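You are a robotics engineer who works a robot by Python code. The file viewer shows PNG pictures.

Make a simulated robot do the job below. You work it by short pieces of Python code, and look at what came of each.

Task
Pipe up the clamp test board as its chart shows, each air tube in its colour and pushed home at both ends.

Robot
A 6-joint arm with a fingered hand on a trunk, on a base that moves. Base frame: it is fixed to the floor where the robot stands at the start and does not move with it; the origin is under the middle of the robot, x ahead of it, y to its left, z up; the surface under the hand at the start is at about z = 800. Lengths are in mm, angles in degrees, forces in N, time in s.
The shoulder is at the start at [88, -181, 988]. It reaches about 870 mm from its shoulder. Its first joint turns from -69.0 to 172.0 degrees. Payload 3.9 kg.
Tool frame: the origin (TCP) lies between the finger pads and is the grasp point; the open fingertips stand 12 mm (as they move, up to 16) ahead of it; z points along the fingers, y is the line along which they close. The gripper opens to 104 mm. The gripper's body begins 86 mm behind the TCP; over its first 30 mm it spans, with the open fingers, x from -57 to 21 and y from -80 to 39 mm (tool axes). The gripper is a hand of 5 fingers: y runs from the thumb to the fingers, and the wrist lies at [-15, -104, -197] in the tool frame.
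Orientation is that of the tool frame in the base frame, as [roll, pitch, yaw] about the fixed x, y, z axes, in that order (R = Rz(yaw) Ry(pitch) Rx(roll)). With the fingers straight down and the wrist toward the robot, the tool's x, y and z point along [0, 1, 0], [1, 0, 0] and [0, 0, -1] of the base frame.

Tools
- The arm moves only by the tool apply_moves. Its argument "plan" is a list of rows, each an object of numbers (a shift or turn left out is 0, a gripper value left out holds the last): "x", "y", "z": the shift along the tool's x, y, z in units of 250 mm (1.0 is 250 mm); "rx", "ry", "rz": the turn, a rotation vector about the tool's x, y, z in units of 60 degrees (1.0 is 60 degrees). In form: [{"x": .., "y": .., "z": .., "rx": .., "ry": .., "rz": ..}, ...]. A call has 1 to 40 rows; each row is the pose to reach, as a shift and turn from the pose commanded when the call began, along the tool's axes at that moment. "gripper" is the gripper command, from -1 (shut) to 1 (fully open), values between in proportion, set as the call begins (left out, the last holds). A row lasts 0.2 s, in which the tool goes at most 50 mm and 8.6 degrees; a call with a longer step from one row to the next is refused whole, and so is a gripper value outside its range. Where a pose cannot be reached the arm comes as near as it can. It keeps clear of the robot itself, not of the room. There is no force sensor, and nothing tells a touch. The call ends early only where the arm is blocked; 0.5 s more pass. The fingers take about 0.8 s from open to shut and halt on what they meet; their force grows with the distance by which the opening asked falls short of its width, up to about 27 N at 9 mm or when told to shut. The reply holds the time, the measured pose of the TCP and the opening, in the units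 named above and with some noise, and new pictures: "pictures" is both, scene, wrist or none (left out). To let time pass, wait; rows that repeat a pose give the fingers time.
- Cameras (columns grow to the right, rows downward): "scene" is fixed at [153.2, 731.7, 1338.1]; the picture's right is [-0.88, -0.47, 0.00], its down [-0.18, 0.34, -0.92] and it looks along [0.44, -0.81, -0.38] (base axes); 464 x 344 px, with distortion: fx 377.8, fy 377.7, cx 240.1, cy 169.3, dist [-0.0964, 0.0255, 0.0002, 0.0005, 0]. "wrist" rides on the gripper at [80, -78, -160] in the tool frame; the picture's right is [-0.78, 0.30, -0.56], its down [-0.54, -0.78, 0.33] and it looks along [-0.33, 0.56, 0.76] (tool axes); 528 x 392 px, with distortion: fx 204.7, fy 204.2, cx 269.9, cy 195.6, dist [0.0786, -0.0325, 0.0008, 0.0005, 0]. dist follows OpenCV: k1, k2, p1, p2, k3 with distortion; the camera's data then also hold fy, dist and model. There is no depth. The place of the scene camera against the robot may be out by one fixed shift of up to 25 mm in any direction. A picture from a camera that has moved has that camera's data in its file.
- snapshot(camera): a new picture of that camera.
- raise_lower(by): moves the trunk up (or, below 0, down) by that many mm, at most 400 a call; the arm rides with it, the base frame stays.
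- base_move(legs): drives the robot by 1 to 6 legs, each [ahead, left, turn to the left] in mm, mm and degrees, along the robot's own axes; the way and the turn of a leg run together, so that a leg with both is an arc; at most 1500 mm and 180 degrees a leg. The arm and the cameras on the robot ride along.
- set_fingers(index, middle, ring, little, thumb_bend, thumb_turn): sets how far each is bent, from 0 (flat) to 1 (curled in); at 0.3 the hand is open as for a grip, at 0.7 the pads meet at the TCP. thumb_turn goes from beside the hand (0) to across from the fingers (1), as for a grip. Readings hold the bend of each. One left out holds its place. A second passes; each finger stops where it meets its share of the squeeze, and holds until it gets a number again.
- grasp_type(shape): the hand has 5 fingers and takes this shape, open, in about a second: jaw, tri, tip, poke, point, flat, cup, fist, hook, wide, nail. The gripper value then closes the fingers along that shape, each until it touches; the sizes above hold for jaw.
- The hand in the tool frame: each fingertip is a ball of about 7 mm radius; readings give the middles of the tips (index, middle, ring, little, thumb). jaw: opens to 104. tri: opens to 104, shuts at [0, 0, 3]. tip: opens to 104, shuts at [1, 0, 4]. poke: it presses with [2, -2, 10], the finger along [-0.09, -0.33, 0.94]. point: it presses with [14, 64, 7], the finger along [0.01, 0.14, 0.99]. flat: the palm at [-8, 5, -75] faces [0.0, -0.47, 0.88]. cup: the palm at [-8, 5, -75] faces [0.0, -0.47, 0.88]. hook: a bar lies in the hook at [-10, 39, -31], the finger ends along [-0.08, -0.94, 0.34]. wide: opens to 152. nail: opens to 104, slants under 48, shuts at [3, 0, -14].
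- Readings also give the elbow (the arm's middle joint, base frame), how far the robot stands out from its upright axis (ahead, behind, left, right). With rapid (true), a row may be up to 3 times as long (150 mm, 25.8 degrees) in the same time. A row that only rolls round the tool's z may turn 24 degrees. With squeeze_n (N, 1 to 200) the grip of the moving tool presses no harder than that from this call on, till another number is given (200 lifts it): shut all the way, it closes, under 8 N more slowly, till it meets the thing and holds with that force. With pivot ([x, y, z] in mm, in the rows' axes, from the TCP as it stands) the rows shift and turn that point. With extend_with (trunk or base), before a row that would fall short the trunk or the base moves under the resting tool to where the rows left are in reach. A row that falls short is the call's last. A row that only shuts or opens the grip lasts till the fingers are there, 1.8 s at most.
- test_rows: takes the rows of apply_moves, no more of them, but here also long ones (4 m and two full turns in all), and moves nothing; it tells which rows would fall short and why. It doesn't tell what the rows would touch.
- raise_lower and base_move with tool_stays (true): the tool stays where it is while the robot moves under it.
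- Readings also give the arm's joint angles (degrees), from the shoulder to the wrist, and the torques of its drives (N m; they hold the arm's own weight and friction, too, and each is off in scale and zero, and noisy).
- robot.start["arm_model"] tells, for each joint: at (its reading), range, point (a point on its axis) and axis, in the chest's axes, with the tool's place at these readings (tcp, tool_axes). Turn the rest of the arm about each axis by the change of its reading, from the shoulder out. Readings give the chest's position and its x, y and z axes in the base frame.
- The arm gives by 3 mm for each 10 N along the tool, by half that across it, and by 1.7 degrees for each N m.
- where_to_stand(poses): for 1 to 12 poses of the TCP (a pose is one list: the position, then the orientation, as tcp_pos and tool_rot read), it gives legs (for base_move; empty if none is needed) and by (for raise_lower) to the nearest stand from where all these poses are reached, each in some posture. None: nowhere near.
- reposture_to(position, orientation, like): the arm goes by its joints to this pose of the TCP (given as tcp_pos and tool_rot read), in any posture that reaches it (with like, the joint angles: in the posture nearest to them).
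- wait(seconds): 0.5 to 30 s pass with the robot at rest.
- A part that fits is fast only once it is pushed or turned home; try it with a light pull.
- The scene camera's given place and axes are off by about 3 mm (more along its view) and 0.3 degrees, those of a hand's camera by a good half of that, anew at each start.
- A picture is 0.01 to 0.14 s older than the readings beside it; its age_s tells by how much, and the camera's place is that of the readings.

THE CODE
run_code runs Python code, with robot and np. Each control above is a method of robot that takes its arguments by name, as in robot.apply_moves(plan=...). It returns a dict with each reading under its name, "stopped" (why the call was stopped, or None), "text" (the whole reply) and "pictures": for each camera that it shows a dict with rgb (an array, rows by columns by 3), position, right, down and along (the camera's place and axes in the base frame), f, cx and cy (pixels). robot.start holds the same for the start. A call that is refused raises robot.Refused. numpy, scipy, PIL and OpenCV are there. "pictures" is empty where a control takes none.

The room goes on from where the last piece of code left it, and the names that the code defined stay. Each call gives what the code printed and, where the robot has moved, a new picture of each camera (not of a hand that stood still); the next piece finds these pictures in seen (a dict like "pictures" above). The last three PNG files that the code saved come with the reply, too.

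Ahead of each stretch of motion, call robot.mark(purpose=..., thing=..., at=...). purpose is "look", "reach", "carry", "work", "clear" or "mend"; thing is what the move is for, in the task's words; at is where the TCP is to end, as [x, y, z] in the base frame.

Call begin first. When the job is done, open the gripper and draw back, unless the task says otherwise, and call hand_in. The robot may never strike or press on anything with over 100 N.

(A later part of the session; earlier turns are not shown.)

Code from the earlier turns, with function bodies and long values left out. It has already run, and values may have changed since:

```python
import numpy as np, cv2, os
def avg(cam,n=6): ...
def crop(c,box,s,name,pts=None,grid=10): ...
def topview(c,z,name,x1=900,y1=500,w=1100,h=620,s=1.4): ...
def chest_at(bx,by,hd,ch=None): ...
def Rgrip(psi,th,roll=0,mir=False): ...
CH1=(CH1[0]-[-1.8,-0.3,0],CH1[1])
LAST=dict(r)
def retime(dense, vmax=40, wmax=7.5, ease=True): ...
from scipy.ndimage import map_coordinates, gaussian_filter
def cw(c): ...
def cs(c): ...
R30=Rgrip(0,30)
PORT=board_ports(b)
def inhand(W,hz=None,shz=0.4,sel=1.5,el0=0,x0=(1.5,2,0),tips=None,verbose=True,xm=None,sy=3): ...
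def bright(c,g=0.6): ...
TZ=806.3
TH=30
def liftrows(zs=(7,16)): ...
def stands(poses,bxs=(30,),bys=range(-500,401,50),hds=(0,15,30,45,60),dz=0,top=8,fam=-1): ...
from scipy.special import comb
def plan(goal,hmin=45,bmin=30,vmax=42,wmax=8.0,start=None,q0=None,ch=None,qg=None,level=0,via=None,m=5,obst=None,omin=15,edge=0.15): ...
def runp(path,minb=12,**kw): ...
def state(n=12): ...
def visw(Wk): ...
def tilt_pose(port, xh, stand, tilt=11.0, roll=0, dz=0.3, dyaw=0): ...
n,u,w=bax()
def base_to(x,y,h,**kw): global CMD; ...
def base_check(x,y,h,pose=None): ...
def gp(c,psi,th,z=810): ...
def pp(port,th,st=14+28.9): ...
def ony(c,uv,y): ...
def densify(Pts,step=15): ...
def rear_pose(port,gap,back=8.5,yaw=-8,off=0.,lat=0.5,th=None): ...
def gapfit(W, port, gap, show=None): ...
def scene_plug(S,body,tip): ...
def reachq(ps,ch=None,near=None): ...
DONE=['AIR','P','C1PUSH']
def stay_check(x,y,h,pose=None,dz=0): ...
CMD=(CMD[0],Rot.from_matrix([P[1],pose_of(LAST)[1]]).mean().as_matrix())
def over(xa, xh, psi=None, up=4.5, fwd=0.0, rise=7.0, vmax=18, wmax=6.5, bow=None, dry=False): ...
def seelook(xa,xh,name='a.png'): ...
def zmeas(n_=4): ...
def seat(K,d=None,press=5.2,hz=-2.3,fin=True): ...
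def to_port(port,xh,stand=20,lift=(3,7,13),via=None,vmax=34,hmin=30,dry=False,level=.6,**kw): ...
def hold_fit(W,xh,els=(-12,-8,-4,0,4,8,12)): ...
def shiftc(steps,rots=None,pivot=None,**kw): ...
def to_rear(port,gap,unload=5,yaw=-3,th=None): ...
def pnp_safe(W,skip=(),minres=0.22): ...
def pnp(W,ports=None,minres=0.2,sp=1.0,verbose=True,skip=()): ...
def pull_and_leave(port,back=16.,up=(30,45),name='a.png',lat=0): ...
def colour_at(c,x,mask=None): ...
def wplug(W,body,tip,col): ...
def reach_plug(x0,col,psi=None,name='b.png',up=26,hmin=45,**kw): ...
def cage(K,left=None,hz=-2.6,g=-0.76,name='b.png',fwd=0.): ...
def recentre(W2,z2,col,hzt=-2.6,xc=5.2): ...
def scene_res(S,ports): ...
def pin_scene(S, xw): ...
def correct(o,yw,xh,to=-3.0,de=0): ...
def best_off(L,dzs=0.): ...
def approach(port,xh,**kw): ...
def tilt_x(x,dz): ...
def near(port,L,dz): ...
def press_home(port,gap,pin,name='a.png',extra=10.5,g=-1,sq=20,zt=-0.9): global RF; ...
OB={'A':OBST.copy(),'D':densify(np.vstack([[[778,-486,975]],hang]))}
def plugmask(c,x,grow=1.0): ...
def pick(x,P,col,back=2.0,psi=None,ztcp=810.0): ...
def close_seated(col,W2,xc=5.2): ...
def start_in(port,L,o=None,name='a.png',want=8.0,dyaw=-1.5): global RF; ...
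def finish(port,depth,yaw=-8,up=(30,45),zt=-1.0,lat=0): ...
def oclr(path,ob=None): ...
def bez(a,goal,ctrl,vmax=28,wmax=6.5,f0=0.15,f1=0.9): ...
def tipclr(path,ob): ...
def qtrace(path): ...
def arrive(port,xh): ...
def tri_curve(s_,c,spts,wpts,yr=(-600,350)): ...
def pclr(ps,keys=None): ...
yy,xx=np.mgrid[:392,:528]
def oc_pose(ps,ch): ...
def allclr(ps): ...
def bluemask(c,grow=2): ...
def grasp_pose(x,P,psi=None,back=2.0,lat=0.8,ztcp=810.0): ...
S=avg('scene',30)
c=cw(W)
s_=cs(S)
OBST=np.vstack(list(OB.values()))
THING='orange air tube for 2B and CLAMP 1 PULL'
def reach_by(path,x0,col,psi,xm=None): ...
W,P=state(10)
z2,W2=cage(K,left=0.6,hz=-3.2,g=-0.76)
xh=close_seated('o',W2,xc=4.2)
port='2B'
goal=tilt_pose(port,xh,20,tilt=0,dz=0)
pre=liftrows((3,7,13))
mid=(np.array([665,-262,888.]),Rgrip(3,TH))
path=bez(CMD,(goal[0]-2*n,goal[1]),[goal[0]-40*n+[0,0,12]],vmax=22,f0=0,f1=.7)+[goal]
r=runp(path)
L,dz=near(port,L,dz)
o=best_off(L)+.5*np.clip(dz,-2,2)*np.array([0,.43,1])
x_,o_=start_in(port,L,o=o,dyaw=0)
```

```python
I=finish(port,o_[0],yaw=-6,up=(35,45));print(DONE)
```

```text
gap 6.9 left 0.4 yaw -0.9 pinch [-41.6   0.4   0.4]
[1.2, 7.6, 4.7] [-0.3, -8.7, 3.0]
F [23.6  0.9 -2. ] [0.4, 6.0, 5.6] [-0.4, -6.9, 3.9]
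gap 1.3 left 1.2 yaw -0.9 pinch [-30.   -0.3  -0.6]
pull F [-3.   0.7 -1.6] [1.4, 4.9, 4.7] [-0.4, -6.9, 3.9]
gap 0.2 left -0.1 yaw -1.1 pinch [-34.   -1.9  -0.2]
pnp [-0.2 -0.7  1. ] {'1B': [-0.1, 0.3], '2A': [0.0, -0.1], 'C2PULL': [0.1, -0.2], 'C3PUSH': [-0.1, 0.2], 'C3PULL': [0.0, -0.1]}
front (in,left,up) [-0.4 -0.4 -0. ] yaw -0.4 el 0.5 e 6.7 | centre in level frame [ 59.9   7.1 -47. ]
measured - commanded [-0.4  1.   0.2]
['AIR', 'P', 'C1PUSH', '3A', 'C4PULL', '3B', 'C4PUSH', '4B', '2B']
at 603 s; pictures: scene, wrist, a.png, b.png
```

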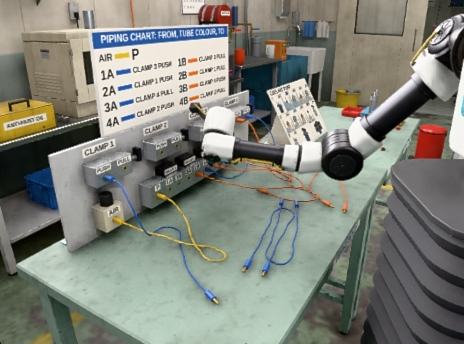

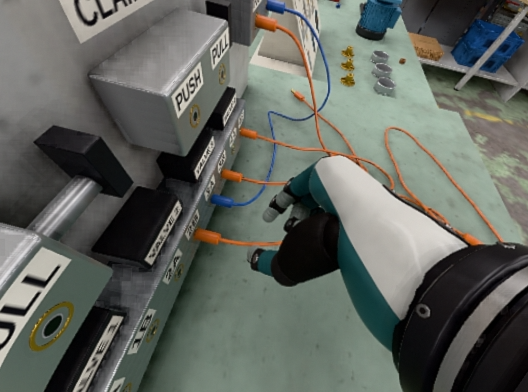

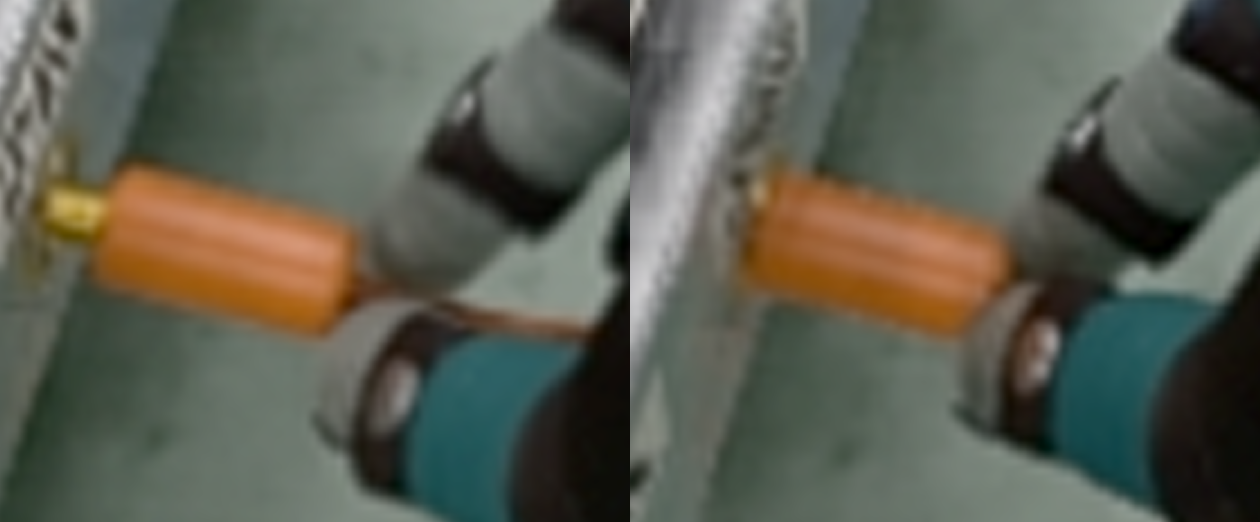

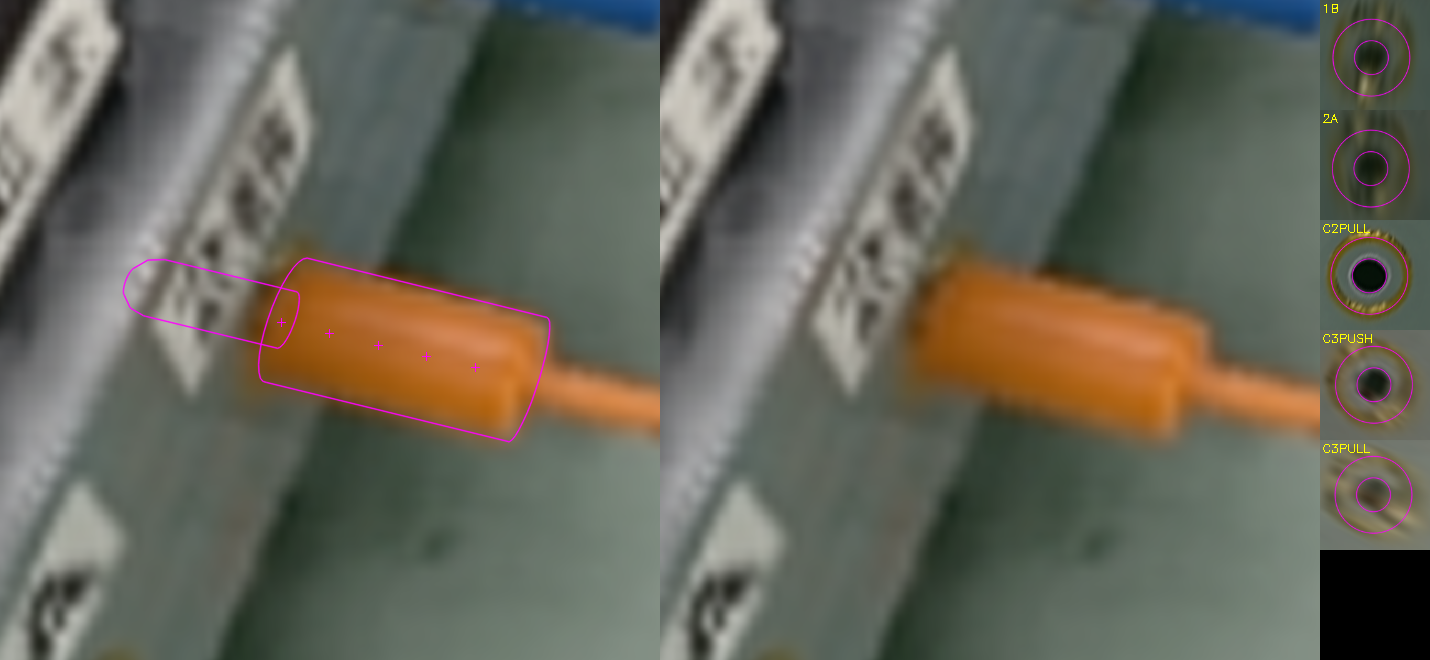

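```python
def survey(box=(150,60,528,392),sb=(195,120,395,245)):
    global W,P,S,c,s_
    W,P=state(12);S=avg('scene',30);c=cw(W);s_=cs(S)
    crop(bright(c,.8),box,3.2,'a.png',None,20)
    crop(bright(s_,.85),sb,7,'b.png',None,10)
    topview(s_,802,'c.png',x1=820,y1=350,w=1000,h=520,s=1.4);print(P[0],LAST['robot x, y, heading'])
survey()
```

```text
[ 722.9 -173.3  903.1] [26.0, 30.0, 28.2]
at 603 s; pictures: a.png, b.png, c.png
```

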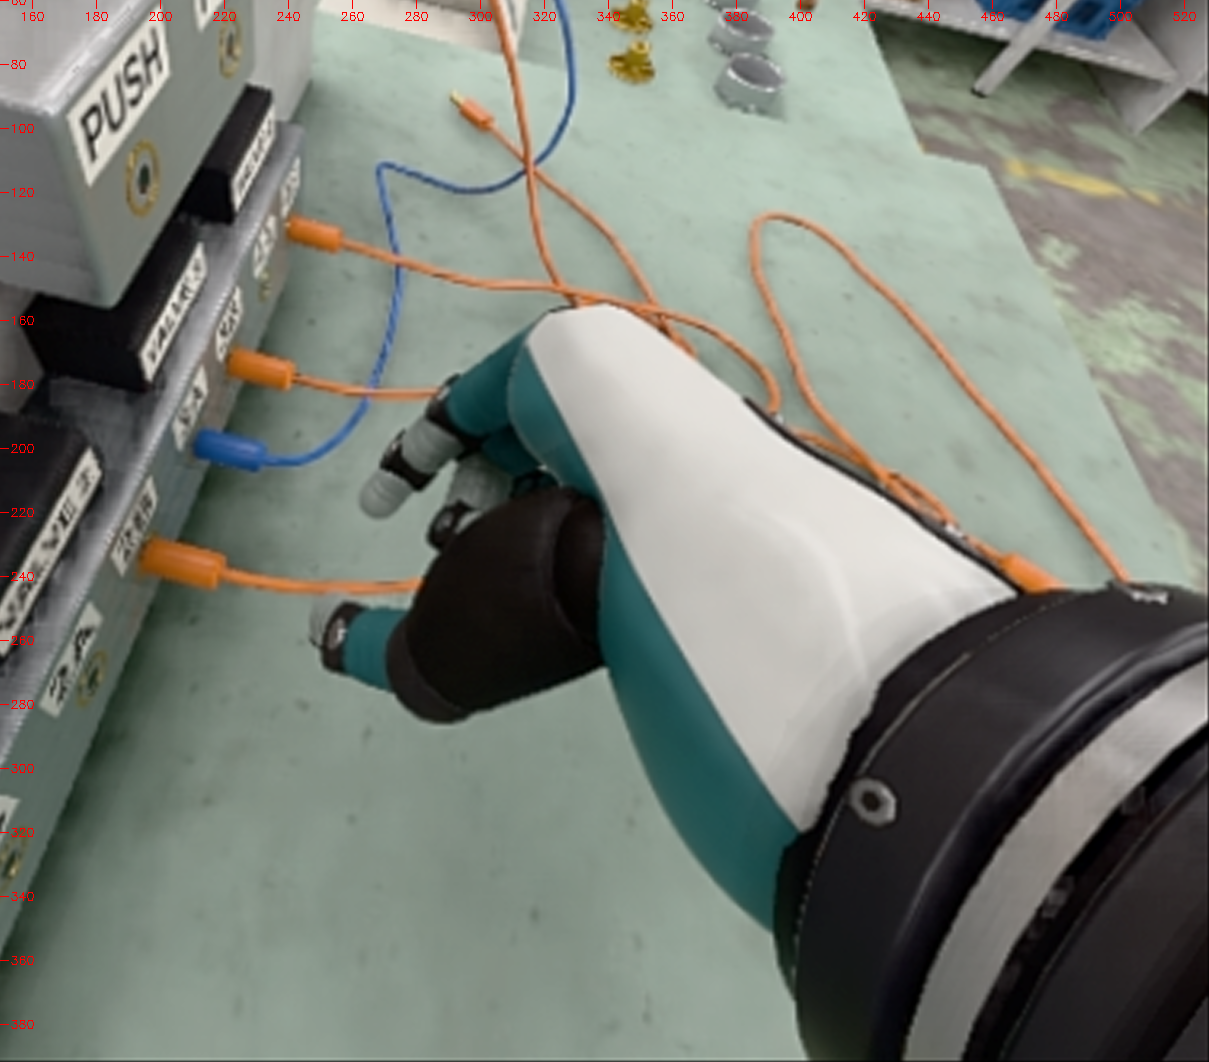

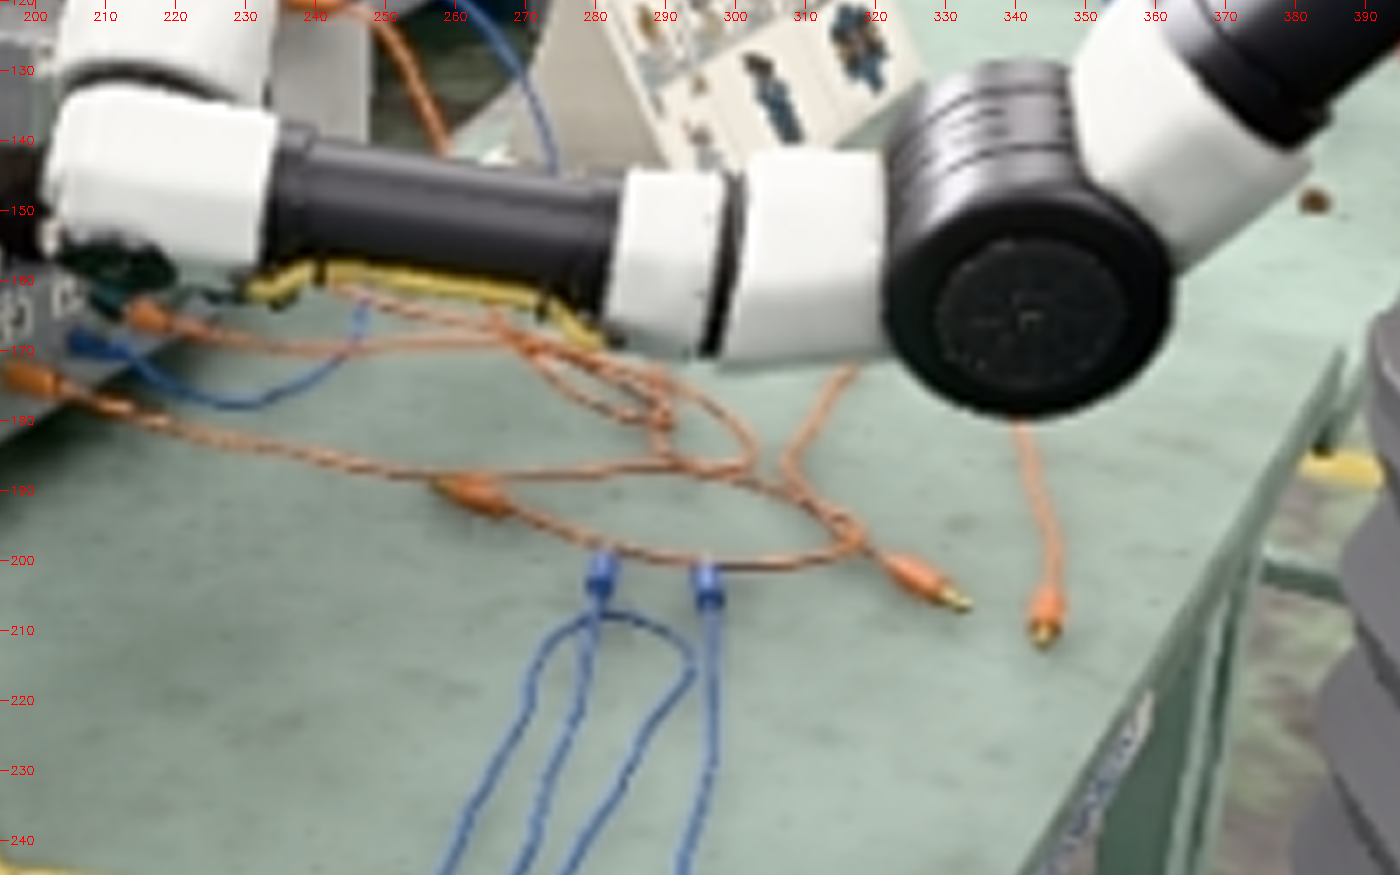

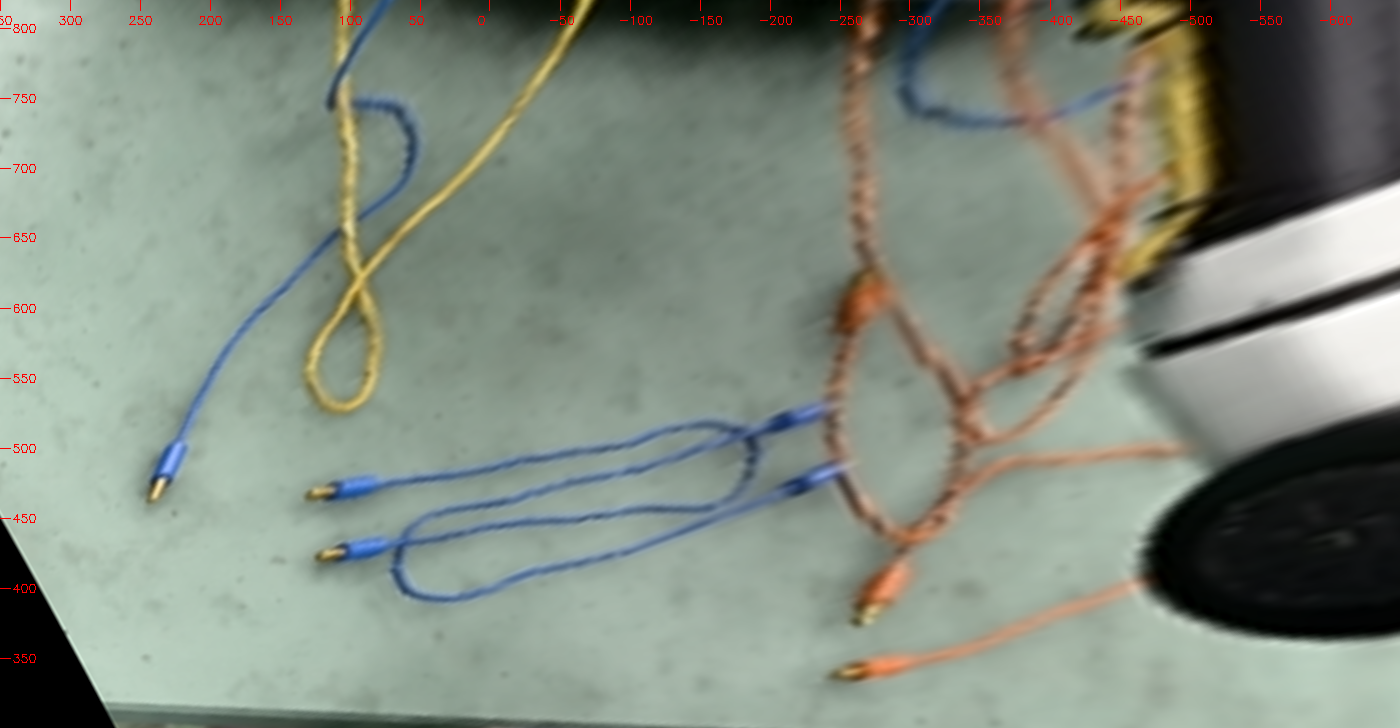

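```python
crop(bright(s_,.85),(130,195,310,320),7,'b.png',None,10)
xA2=scene_plug(s_,(209.5,295.5),(217,302.5));xB1=scene_plug(s_,(247,264.5),(243.5,271));xB2=scene_plug(s_,(265.5,268),(263,275.5))
xp=np.array([452,205,TZ,125,0])
PS=[gp(xB2,98,28,812),gp(xp,130,28,812),gp(xA2,155,28,812),gp(xp,150,28,823),gp(xB1,98,28,812)]
cand,s=stands(PS,bxs=(-60,-20,25),bys=range(-100,301,50),hds=(0,15,30,45,60),top=8)
print('with ports');cand,s=stands(PS+[rear_pose('2A',-8),rear_pose('1A',-8)],bxs=(-20,0,25),bys=range(-100,301,33),hds=(20,28,36,45,55),top=8)
```

```text
plug [486.2 233.5 155.5] sd [0.3 0.3 0.7] e 5.7
plug [468.8 105.5  98.2] sd [0.2 0.5 0.8] e 6.6
plug [425.5  98.4  99.1] sd [0.2 0.5 0.7] e 7.6
(-60, -100, 60) [34. 42. 32. 41. 40.] q7 [ 73.  28. -12.   3.  74.]
(-60, 100, 30) [31. 32. 32. 33. 38.] q7 [ 36.  -2. -31. -20.  35.]
(-60, 0, 45) [31. 36. 36. 41. 37.] q7 [ 54.  13. -20.  -8.  54.]
(-60, 200, 30) [30. 42. 31. 36. 34.] q7 [ 50.  -1. -31. -21.  42.]
(-20, -100, 60) [30. 37. 39. 44. 35.] q7 [70. 30. -5.  8. 72.]
(-60, -50, 60) [30. 40. 35. 38. 35.] q7 [82. 31. -9.  6. 82.]
(-60, 150, 30) [30. 40. 32. 34. 37.] q7 [ 42.  -1. -31. -20.  38.]
(-60, 50, 45) [28. 43. 39. 45. 34.] q7 [ 62.  15. -19.  -7.  60.]
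with ports
(0, 32, 55) [21. 31. 40. 34. 26. 24. 21.] q7 [ 82.  33.  -3.  10.  85. 146. 145.]
(25, 32, 45) [20. 32. 38. 36. 24. 24. 23.] q7 [ 52.  16. -10.  -1.  55. 140. 143.]
(25, 164, 36) [20. 27. 38. 33. 24. 27. 25.] q7 [ 66.  12. -16.  -7.  63. 132. 135.]
(0, 65, 55) [20. 28. 36. 30. 21. 22. 23.] q7 [ 96.  37.  -3.  11.  99. 148. 145.]
(25, 98, 36) [19. 31. 34. 36. 24. 28. 19.] q7 [ 45.   8. -17.  -8.  47. 134. 139.]
(25, 98, 45) [19. 27. 43. 31. 23. 26. 25.] q7 [ 70.  21.  -9.   2.  72. 140. 140.]
(25, 65, 45) [19. 29. 42. 33. 23. 25. 25.] q7 [ 59.  18.  -9.   1.  62. 140. 141.]
(25, 131, 36) [19. 29. 36. 34. 23. 28. 23.] q7 [ 54.  10. -16.  -7.  54. 133. 137.]
at 603 s; pictures: b.png
```

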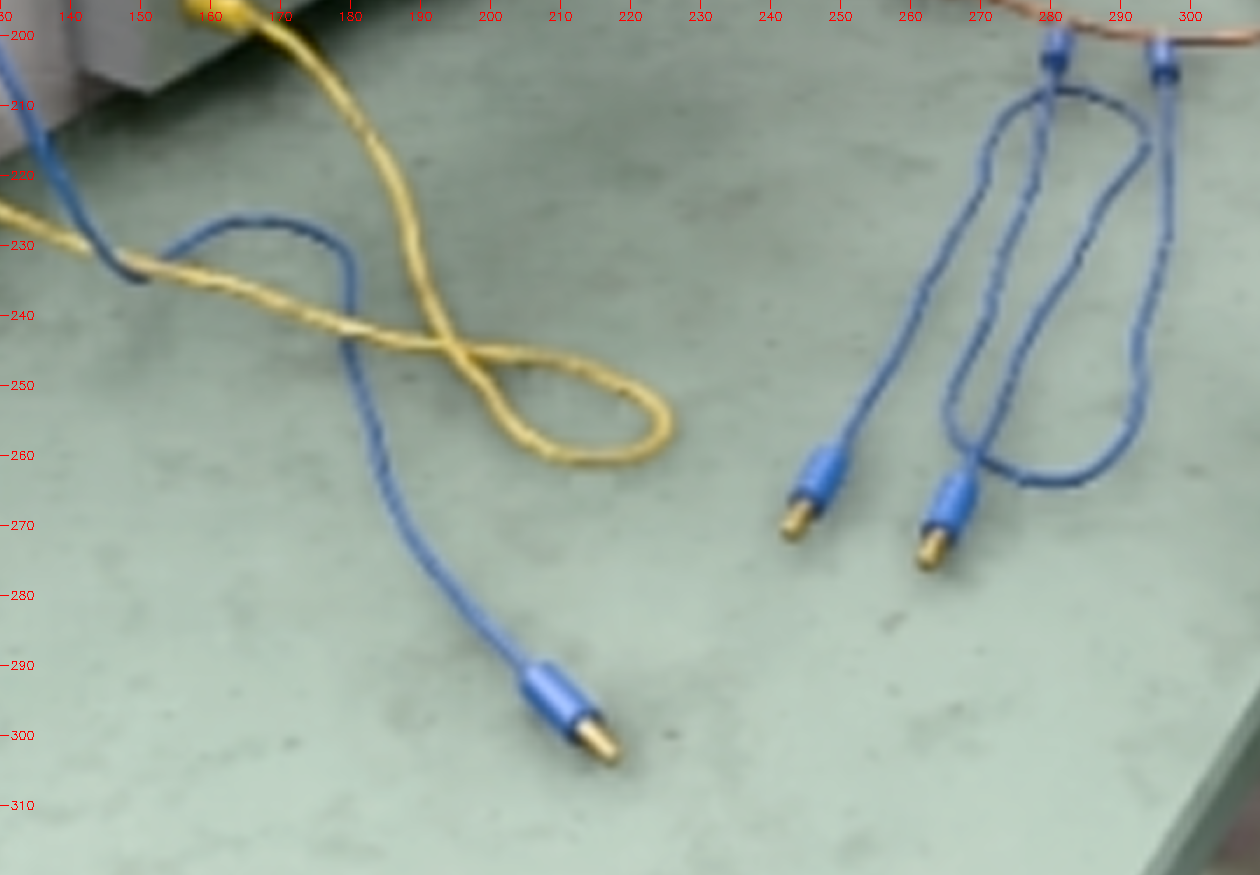

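```python
Yp=np.array([ony(s_,[uv],y)[0] for uv,y in (((166,198),4),((178,207),8),((187,220),20),((190,236),45),((196,246),75))]);print(Yp.round(0))
Ya=np.array([ony(s_,[uv],y)[0] for uv,y in (((126,223),163),((146,231),158),((165,237),145),((185,243),120),((205,246),90),((223,252),85))]);print(Ya.round(0))
print(OB['A'].round(0))
Ep=np.array([ony(s_,[uv],y)[0] for uv,y in (((204,175),-177),((220,181),-182),((240,186),-200),((258,188),-235))]);print(Ep.round(0))
print(base_check(25,164,36).round(0))
```

```text
[[776.   4. 852.]
 [732.   8. 837.]
 [695.  20. 813.]
 [669.  45. 784.]
 [630.  75. 784.]]
[[773. 163. 854.]
 [714. 158. 847.]
 [668. 145. 838.]
 [629. 120. 819.]
 [592.  90. 805.]
 [544.  85. 801.]]
[[808. 175. 975.]
 [794. 176. 975.]
 [780. 176. 975.]
 [767. 178. 973.]
 [758. 178. 965.]
 [752. 178. 952.]
 [746. 178. 940.]
 [741. 178. 927.]
 [733. 178. 915.]
 [726. 178. 903.]
 [720. 178. 891.]
 [713. 178. 879.]
 [705. 178. 868.]
 [695. 178. 858.]]
[[ 769. -177.  855.]
 [ 713. -182.  844.]
 [ 652. -200.  834.]
 [ 607. -235.  823.]]
[[ 723. -174.  903.   60.  106.]
 [ 728. -136.  903.   58.  106.]
 [ 732.  -97.  903.   57.  106.]
 [ 735.  -59.  903.   55.  106.]
 [ 738.  -20.  903.   54.  106.]
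 [ 741.   18.  903.   53.  106.]
 [ 744.   57.  903.   52.  106.]]
at 603 s; pictures: none, as the robot has not moved
```

```python
OB['Y']=np.vstack([densify([PORT['P'],(776,4,853),(745,10,845),(700,35,833),(650,70,822),(610,95,812)],10),densify([PORT['AIR'],(773,163,854),(714,158,847),(668,145,838),(629,120,819)],10)])
OB['E']=densify(np.vstack([[PORT['2B']],Ep]),10);OBST=np.vstack(list(OB.values()))
THING='free blue air tube, as a rest for the blue tube from CLAMP 1 PUSH'
robot.mark(purpose='reach',thing=THING,at=gp(xB1,98,TH,810)[0].round(0).tolist())
r=base_to(25,164,36)
g=gp(xB1,98,TH,836);path=plan(g,hmin=45,bmin=25,omin=20);qtrace(path);print(oclr(path).round(0))
```

```text
base [26.8, 166.6, 35.6] t 605.1 measured - commanded [-0.8  2.4  0.3] rot err 0.22
[736.  57. 898.] [ 3. 28.  0.] [ 28.  16.   0.  69. -30. -91. 123.] [ 0. 24. 94.  4.]
[719.  61. 892.] [11. 28.  0.] [ 22.  17.   0.  78. -28. -89. 118.] [  0.  26. 100.   9.]
[701.  65. 886.] [19. 29.  0.] [ 15.  18.   0.  86. -26. -86. 113.] [  0.  29. 101.   8.]
[682.  69. 880.] [27. 29.  0.] [  9.  19.   0.  93. -23. -82. 109.] [ 0. 33. 99.  7.]
[662.  73. 875.] [34. 29. -0.] [  3.  20.   0.  99. -19. -78. 104.] [ 0. 37. 95.  6.]
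[641.  77. 871.] [42. 29. -0.] [ -2.  22.   0. 104. -16. -74. 101.] [ 0. 40. 91.  6.]
[620.  82. 868.] [50. 29. -0.] [ -8.  24.   0. 109. -12. -70.  97.] [ 0. 35. 87.  6.]
[597.  87. 866.] [58. 29. -1.] [-13.  26.   0. 113.  -9. -65.  93.] [ 0. 31. 81.  5.]
[574.  91. 864.] [66. 28. -1.] [-19.  29.   0. 117.  -5. -61.  90.] [ 0. 27. 75.  5.]
[551.  96. 861.] [73. 28. -1.] [-24.  32.   0. 120.  -2. -56.  86.] [ 0. 24. 68.  5.]
[526. 101. 857.] [81. 28. -1.] [-28.  35.   0. 122.   1. -50.  82.] [ 0. 22. 62.  5.]
[501. 103. 850.] [89. 28. -1.] [-33.  37.   0. 124.   5. -45.  78.] [ 0. 20. 58.  6.]
[481. 104. 842.] [95. 28. -0.] [-36.  39.   0. 124.   8. -40.  73.] [ 0. 20. 57.  5.]
[469. 103. 836.] [98. 28.  0.] [-38.  40.   0. 124.  10. -37.  70.] [ 0. 20. 57.  3.]
[ 48.  45.  41.  39.  37.  36.  37.  40.  44.  53.  68.  83.  97. 105.]
at 605 s; pictures: scene, wrist
```

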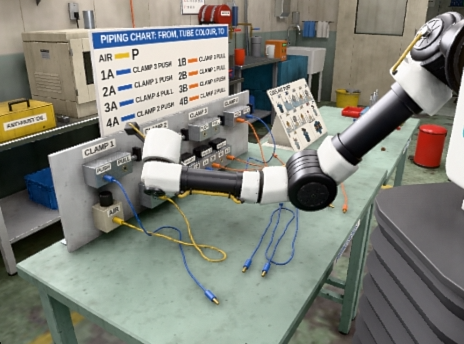

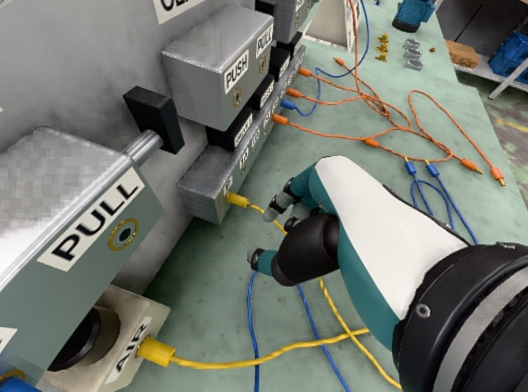

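```python
x,W,P=reach_by(path,xB1,'b',98)
xh,W,P=pick(x,P,'b',back=2)
```

```text
rows 14 ikerr 0.0 margin 20 sv 57 dq 9 board 58 table 40 q end [-38.  40.   0. 124.  10. -37.  70.]
t 609.1 tcp [469.9, 105.6, 837.9] rot [179.9, -28.1, 98.1] open 25.0 stopped None
  q [-37.6, 39.3, 0.0, 124.7, 10.4, -38.1, 69.4] base [26.8, 166.4, 35.6] trunk [-384.0, 73.0]
  bend [0.6, 0.93, 0.95, 0.96, 0.61, 1.0] tips [[1.5, 19.4, 4.1], [-8.8, -3.6, -46.5], [-25.3, -7.3, -56.3], [-36.0, -7.8, -62.3], [0.0, -20.4, 2.9]]
plug [469.  105.4 806.3  98.7   0. ] e 5.4
measured - commanded [0.8 2.8 1.6]
in hand [ 3.8  2.5 -5.7 -0.3 -0.1] tip [32.7  2.4 -5.8] e 5.8
visw 6.2 z 811.9 812.2595971411929 [1.2, 9.3, 4.2] [1.3, -12.4, 2.8]
at 613 s; pictures: scene, wrist, b.png, c.png
```

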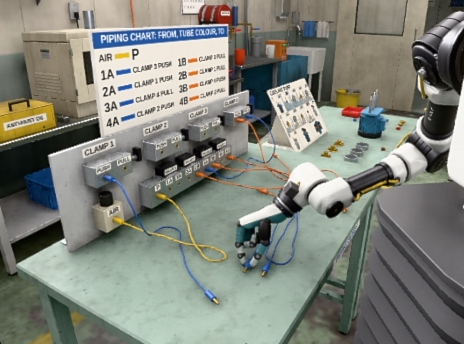

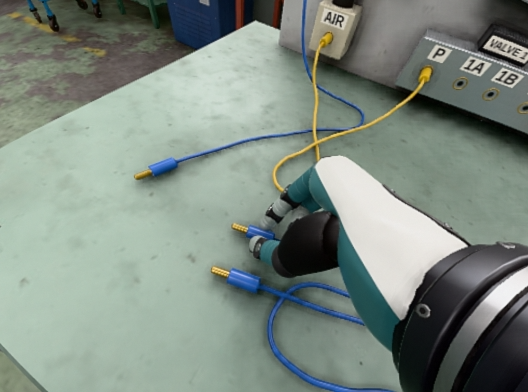

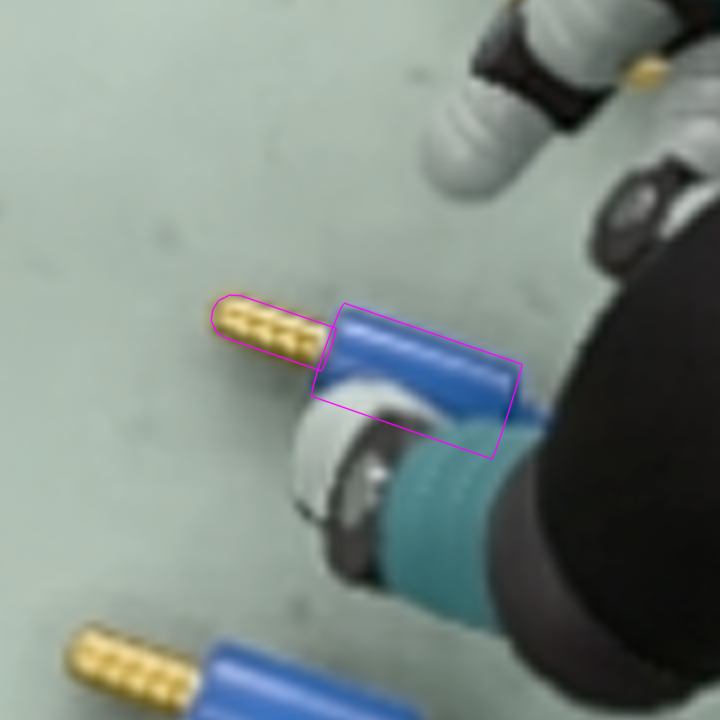

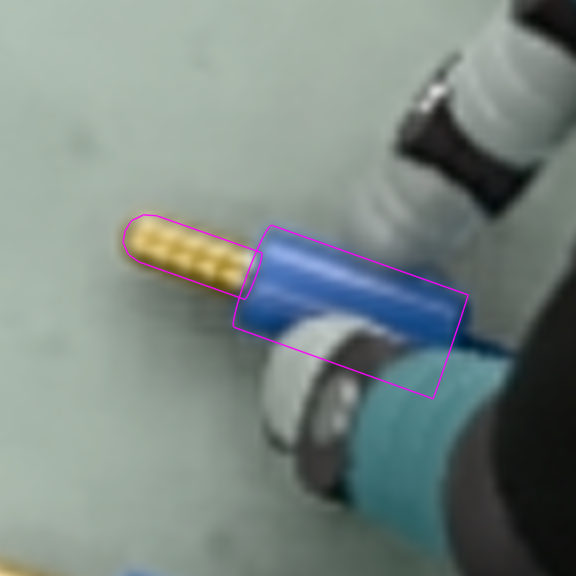

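```python
def dragpath(xh,ctrl,psis,z=813.4,vmax=20,wmax=6.5):
    # slide the held plug along the table: ctrl are points of its centre's curve, psis its headings at even steps
    X0=CMD[0]+CMD[1]@R30.T@xh[:3];ps0=np.degrees(np.arctan2(CMD[1][1,0],CMD[1][0,0]));ps0+=360*np.round((psis[0]-ps0)/360)
    Kp=np.array([X0[:2]]+[np.array(k,float) for k in ctrl]);m=len(Kp)-1;t=np.linspace(0,1,120)[:,None]
    B=sum(comb(m,i)*t**i*(1-t)**(m-i)*Kp[i] for i in range(m+1));s=np.r_[0,np.cumsum(np.linalg.norm(np.diff(B,axis=0),axis=1))];s/=s[-1]
    ph=gaussian_filter(np.interp(s,np.linspace(0,1,len(psis)+1),[ps0]+list(psis)),6,mode='nearest');ph+=np.linspace(ps0-ph[0],psis[-1]-ph[-1],len(ph));dense=[]
    for b,a in zip(B,ph):
        R=Rgrip(a,TH);p=np.r_[b,0]-R@R30.T@xh[:3];p[2]=z;dense.append((p,R))
    return [(np.r_[CMD[0][:2],z],CMD[1])]+retime(dense,vmax,wmax)
xA2=wplug(W,(163,165.5),(136,176.5),'b')
path=dragpath(xh,[(492,150),(500,186),(412,231)],(95,112,135,150));qtrace(path);print(oclr(path).round(0))
robot.mark(purpose='carry',thing=THING,at=path[-1][0].round(0).tolist())
r=runp(path,minb=8)
W,P=state(8);xh,ct,m=inhand(W,hz=-6.3,x0=(xh[0],xh[1],xh[3]));print('visw',visw(W),r['fingertips'][0],r['fingertips'][4])
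topview(cs(avg('scene',16)),802,'c.png',x1=820,y1=350,w=700,h=520,s=1.6);
```

```text
plug [486.5 233.8 155.3] sd [0.1 0.1 0.3] e 7.4 colour b 
[470. 100. 813.] [99. 28.  0.] [-36.  36.   0. 120.  14. -36.  63.] [ 0. 24. 72.  1.]
[475. 110. 813.] [98. 28. -0.] [-33.  33.   0. 120.  14. -38.  60.] [ 0. 24. 78.  3.]
[483. 127. 813.] [97. 28.  0.] [-28.  28.   0. 119.  13. -43.  57.] [ 0. 25. 81.  5.]
[487. 146. 813.] [100.  28.  -0.] [-25.  25.   0. 119.  17. -46.  50.] [ 0. 25. 82.  7.]
[486. 162. 813.] [106.  28.  -0.] [-22.  25.   0. 118.  24. -48.  41.] [ 0. 26. 80.  9.]
[482. 175. 813.] [112.  28.  -0.] [-20.  25.   0. 118.  30. -50.  32.] [ 0. 26. 78.  8.]
[475. 186. 813.] [119.  28.  -0.] [-18.  26.   0. 117.  36. -52.  25.] [ 0. 27. 77.  8.]
[468. 195. 813.] [125.  28.  -0.] [-16.  26.   0. 116.  42. -55.  17.] [ 0. 28. 76.  7.]
[460. 203. 813.] [131.  28.   0.] [-14.  26.   0. 116.  47. -58.  10.] [ 0. 28. 76.  7.]
[449. 211. 813.] [138.  28.   0.] [-12.  25.   0. 115.  51. -62.   4.] [ 0. 29. 77.  6.]
[436. 220. 813.] [144.  28.  -0.] [-10.  24.   0. 115.  54. -67.  -2.] [ 0. 29. 79.  6.]
[423. 228. 813.] [148.  28.  -0.] [ -9.  22.   0. 115.  54. -71.  -6.] [ 0. 29. 80.  4.]
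[417. 231. 813.] [150.  28.  -0.] [ -9.  21.   0. 115.  54. -73.  -7.] [ 0. 29. 80.  2.]
[ 93.  89.  86.  86.  86.  90.  94.  98. 105. 116. 131. 145. 152.]
rows 13 ikerr 0.0 margin 24 sv 72 dq 9 board 269 table 17 q end [ -9.  21.   0. 115.  54. -73.  -7.]
t 616.3 tcp [416.2, 233.0, 813.5] rot [-179.9, -28.3, 149.9] open 8.0 stopped None
  q [-9.4, 20.3, 0.0, 115.6, 53.6, -72.7, -6.8] base [26.8, 166.4, 35.6] trunk [-384.0, 73.0]
  bend [0.68, 0.98, 1.0, 1.0, 0.67, 1.0] tips [[1.2, 10.3, 4.3], [-8.1, -3.9, -55.1], [-24.6, -6.1, -62.6], [-36.3, -7.0, -68.3], [1.3, -12.4, 2.8]]
in hand [ 4.2  2.2 -6.3 -5.6 -0.2] tip [33.  -0.6 -6.4] e 6.6
visw [260.  227.8 235.1   7.3] [1.2, 10.3, 4.3] [1.3, -12.4, 2.8]
at 616 s; pictures: scene, wrist, c.png
```

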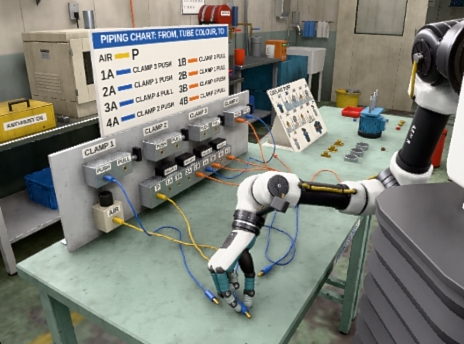

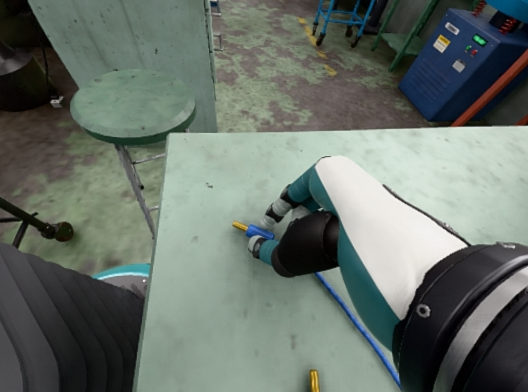

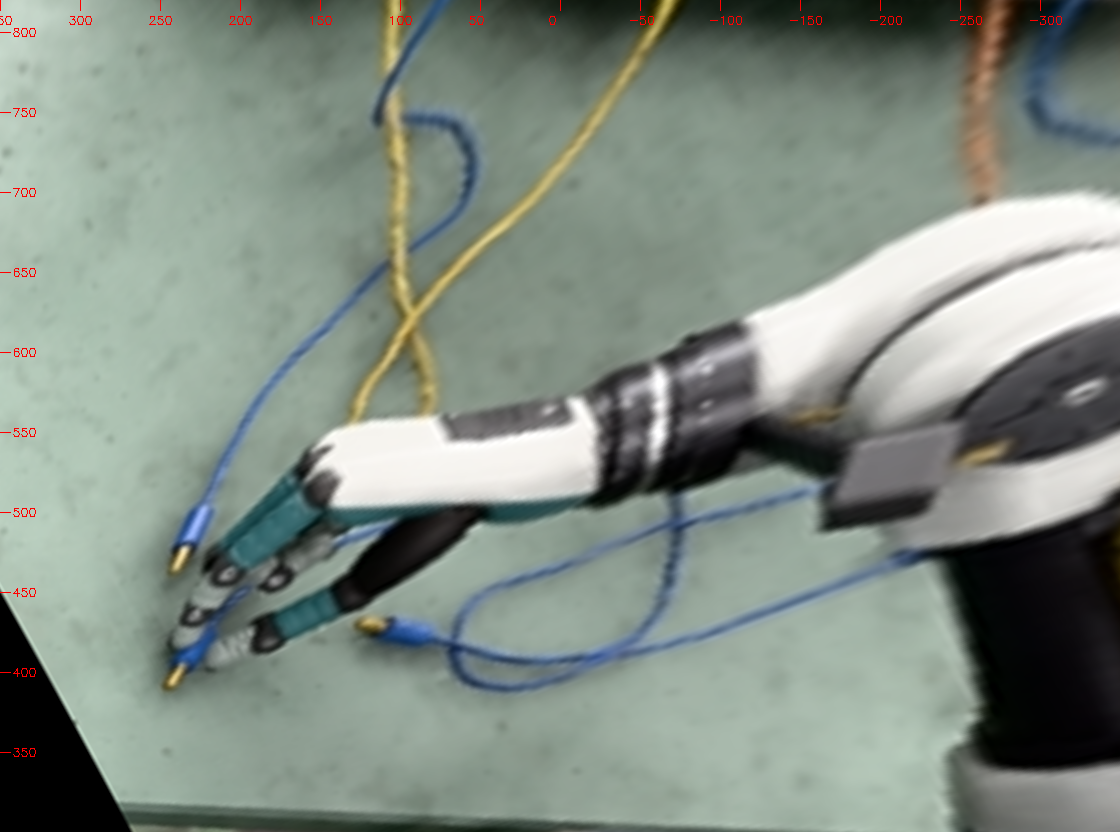

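```python
robot.mark(purpose='clear',thing=THING,at=(CMD[0]+[0,0,20]).round(0).tolist())
THING='blue air tube from CLAMP 1 PUSH, for 2A'
g=gp(xA2,155,TH,836);a=(CMD[0]+[0,0,6],CMD[1])
path=[CMD,a]+bez(a,g,[a[0]+[4,0,26],g[0]+[-15,0,6]],vmax=28,f0=.1,f1=.9)
x,W,P=reach_by(path,xA2,'b',155)
c=cw(W);crop(bright(c,.8),(100,150,400,392),3,'a.png',None,20)
xh,W1,P1=pick(x,P,'b',back=2)
```

```text
rows 6 ikerr 0.0 margin 28 sv 79 dq 7 board 212 table 17 q end [  5.  26.   0. 102.  64. -78. -13.]
t 618.9 tcp [488.9, 232.9, 836.2] rot [180.0, -28.3, 154.8] open 23.9 stopped None
  q [3.9, 25.8, 0.0, 103.7, 63.2, -78.1, -12.2] base [26.8, 166.4, 35.6] trunk [-384.0, 73.0]
  bend [0.6, 0.93, 0.95, 0.96, 0.61, 1.0] tips [[-0.3, 20.3, 3.3], [-9.2, -3.7, -47.7], [-25.2, -7.6, -55.1], [-35.6, -7.9, -62.5], [0.3, -21.4, 2.5]]
plug [487.3 233.  806.3 154.5   0. ] e 6.0
measured - commanded [-0.   1.  -0.3]
in hand [ 4.   1.9 -5.7 -1.3 -0. ] tip [32.9  1.2 -5.7] e 6.0
visw 7.2 z 811.6 812.432455080806 [0.2, 9.1, 4.2] [1.6, -12.3, 2.5]
at 622 s; pictures: scene, wrist, b.png, a.png, c.png
```

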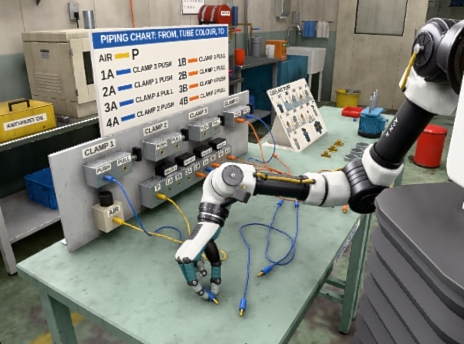

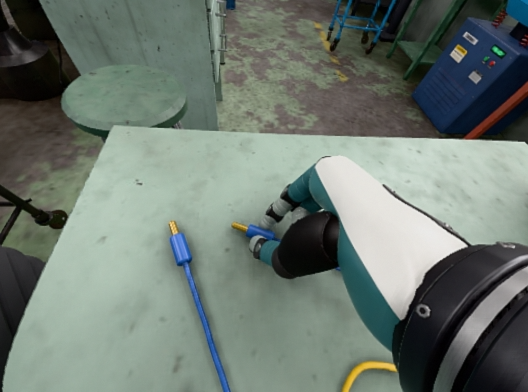

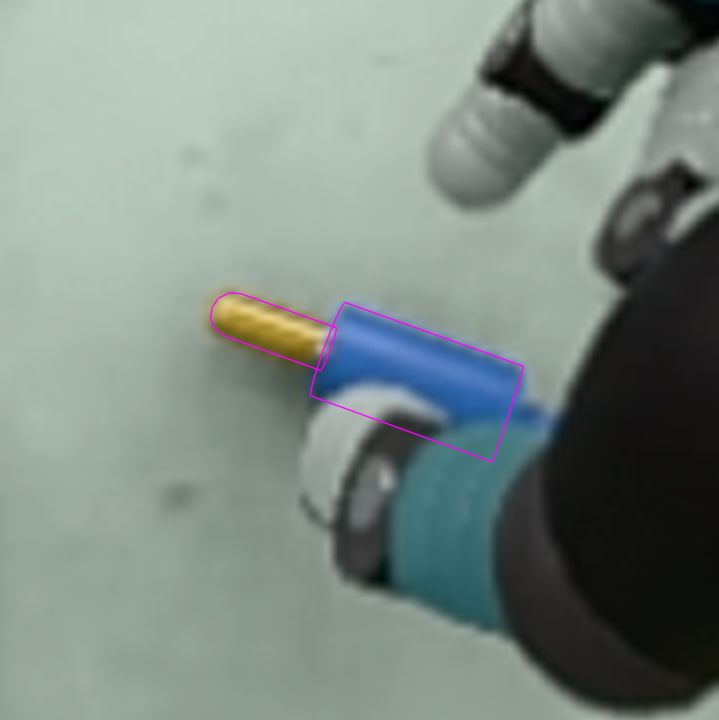

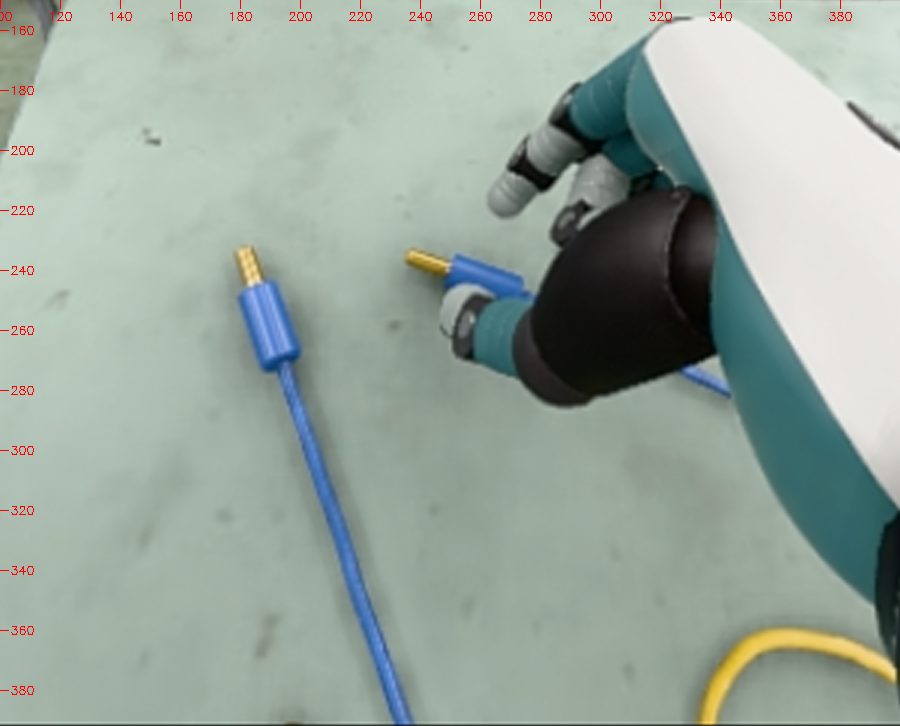

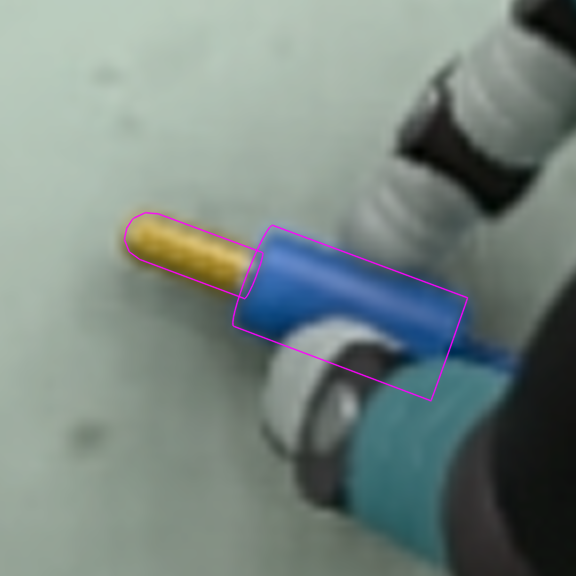

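```python
W,P=state(10);xB1=wplug(W,(180,249),(172,221),'b')
xq=xh.copy();xq[3]=3
robot.mark(purpose='carry',thing=THING,at=[xB1[0].round(),xB1[1].round(),829])
r=over(xB1,xq,psi=143,rise=1.5,vmax=16)
W,P=state(10);xh,ct,m=inhand(W,hz=xh[2],x0=(xh[0],xh[1],4),xm=plugmask(cw(W),xB1,1.0)&(xx<250));print('visw',visw(W),r['fingertips'][0],r['fingertips'][4])
K=seelook(xB1,xh)
```

```text
plug [417.5 226.  111.1] sd [0.  0.1 0.2] e 6.6 colour b 
rows 10 ikerr 0.0 margin 24 sv 75 dq 5 board 210 table 16 q end [-13.  22.   0. 120.  48. -67.   4.]
t 624.8 tcp [421.1, 226.6, 831.0] rot [179.8, -28.2, 140.2] open 7.7 stopped None
  q [-13.7, 21.8, 0.0, 121.2, 48.0, -67.2, 4.6] base [26.8, 166.4, 35.6] trunk [-384.0, 73.0]
  bend [0.67, 0.98, 1.0, 1.0, 0.67, 1.0] tips [[1.3, 10.1, 3.5], [-7.5, -3.1, -53.4], [-25.4, -6.3, -62.0], [-35.9, -6.8, -67.7], [1.6, -12.3, 2.5]]
in hand [ 4.3  2.1 -5.7 -1.7  0.1] tip [33.2  1.3 -5.6] e 5.9
visw [261.5 227.9 235.6   7.7] [1.3, 10.1, 3.5] [1.6, -12.3, 2.5]
visw 7.6 anvil [417.1 226.1 111.1] sd [0.5 0.9] held [417.7 227.9 824.8] 138.7 | ahead 1.5 left -1.2 z 831.0 830.5041023449759 829.2081787255224
at 625 s; pictures: scene, wrist, a.png
```

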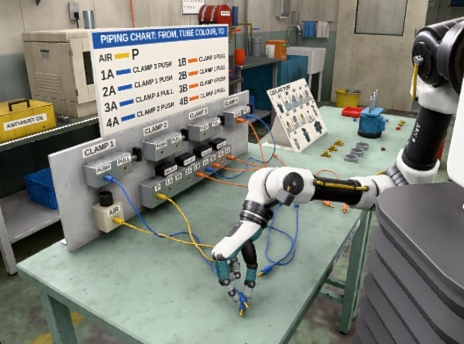

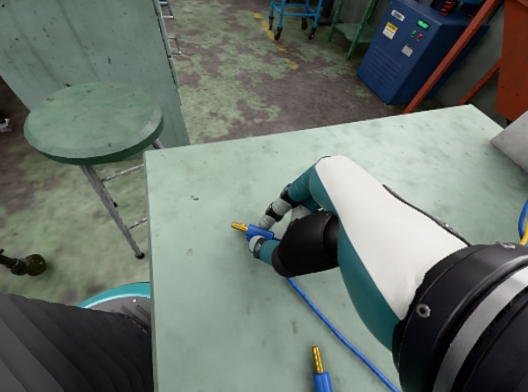

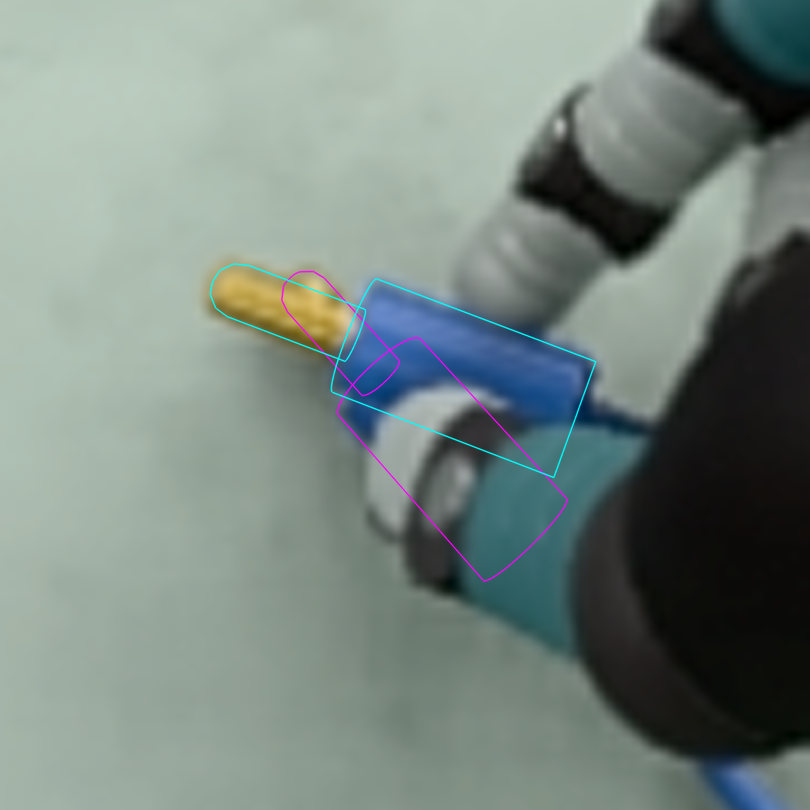

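```python
z2,W2=cage(K,left=-1.7,hz=-2.7,g=-0.76)
```

```text
contact z 825.1 (expected 824.7) -> hz -2.1 [1.1, 12.7, 3.1] [0.0, -14.4, 3.5] visw 11.7
at 628 s; pictures: scene, wrist, b.png
```

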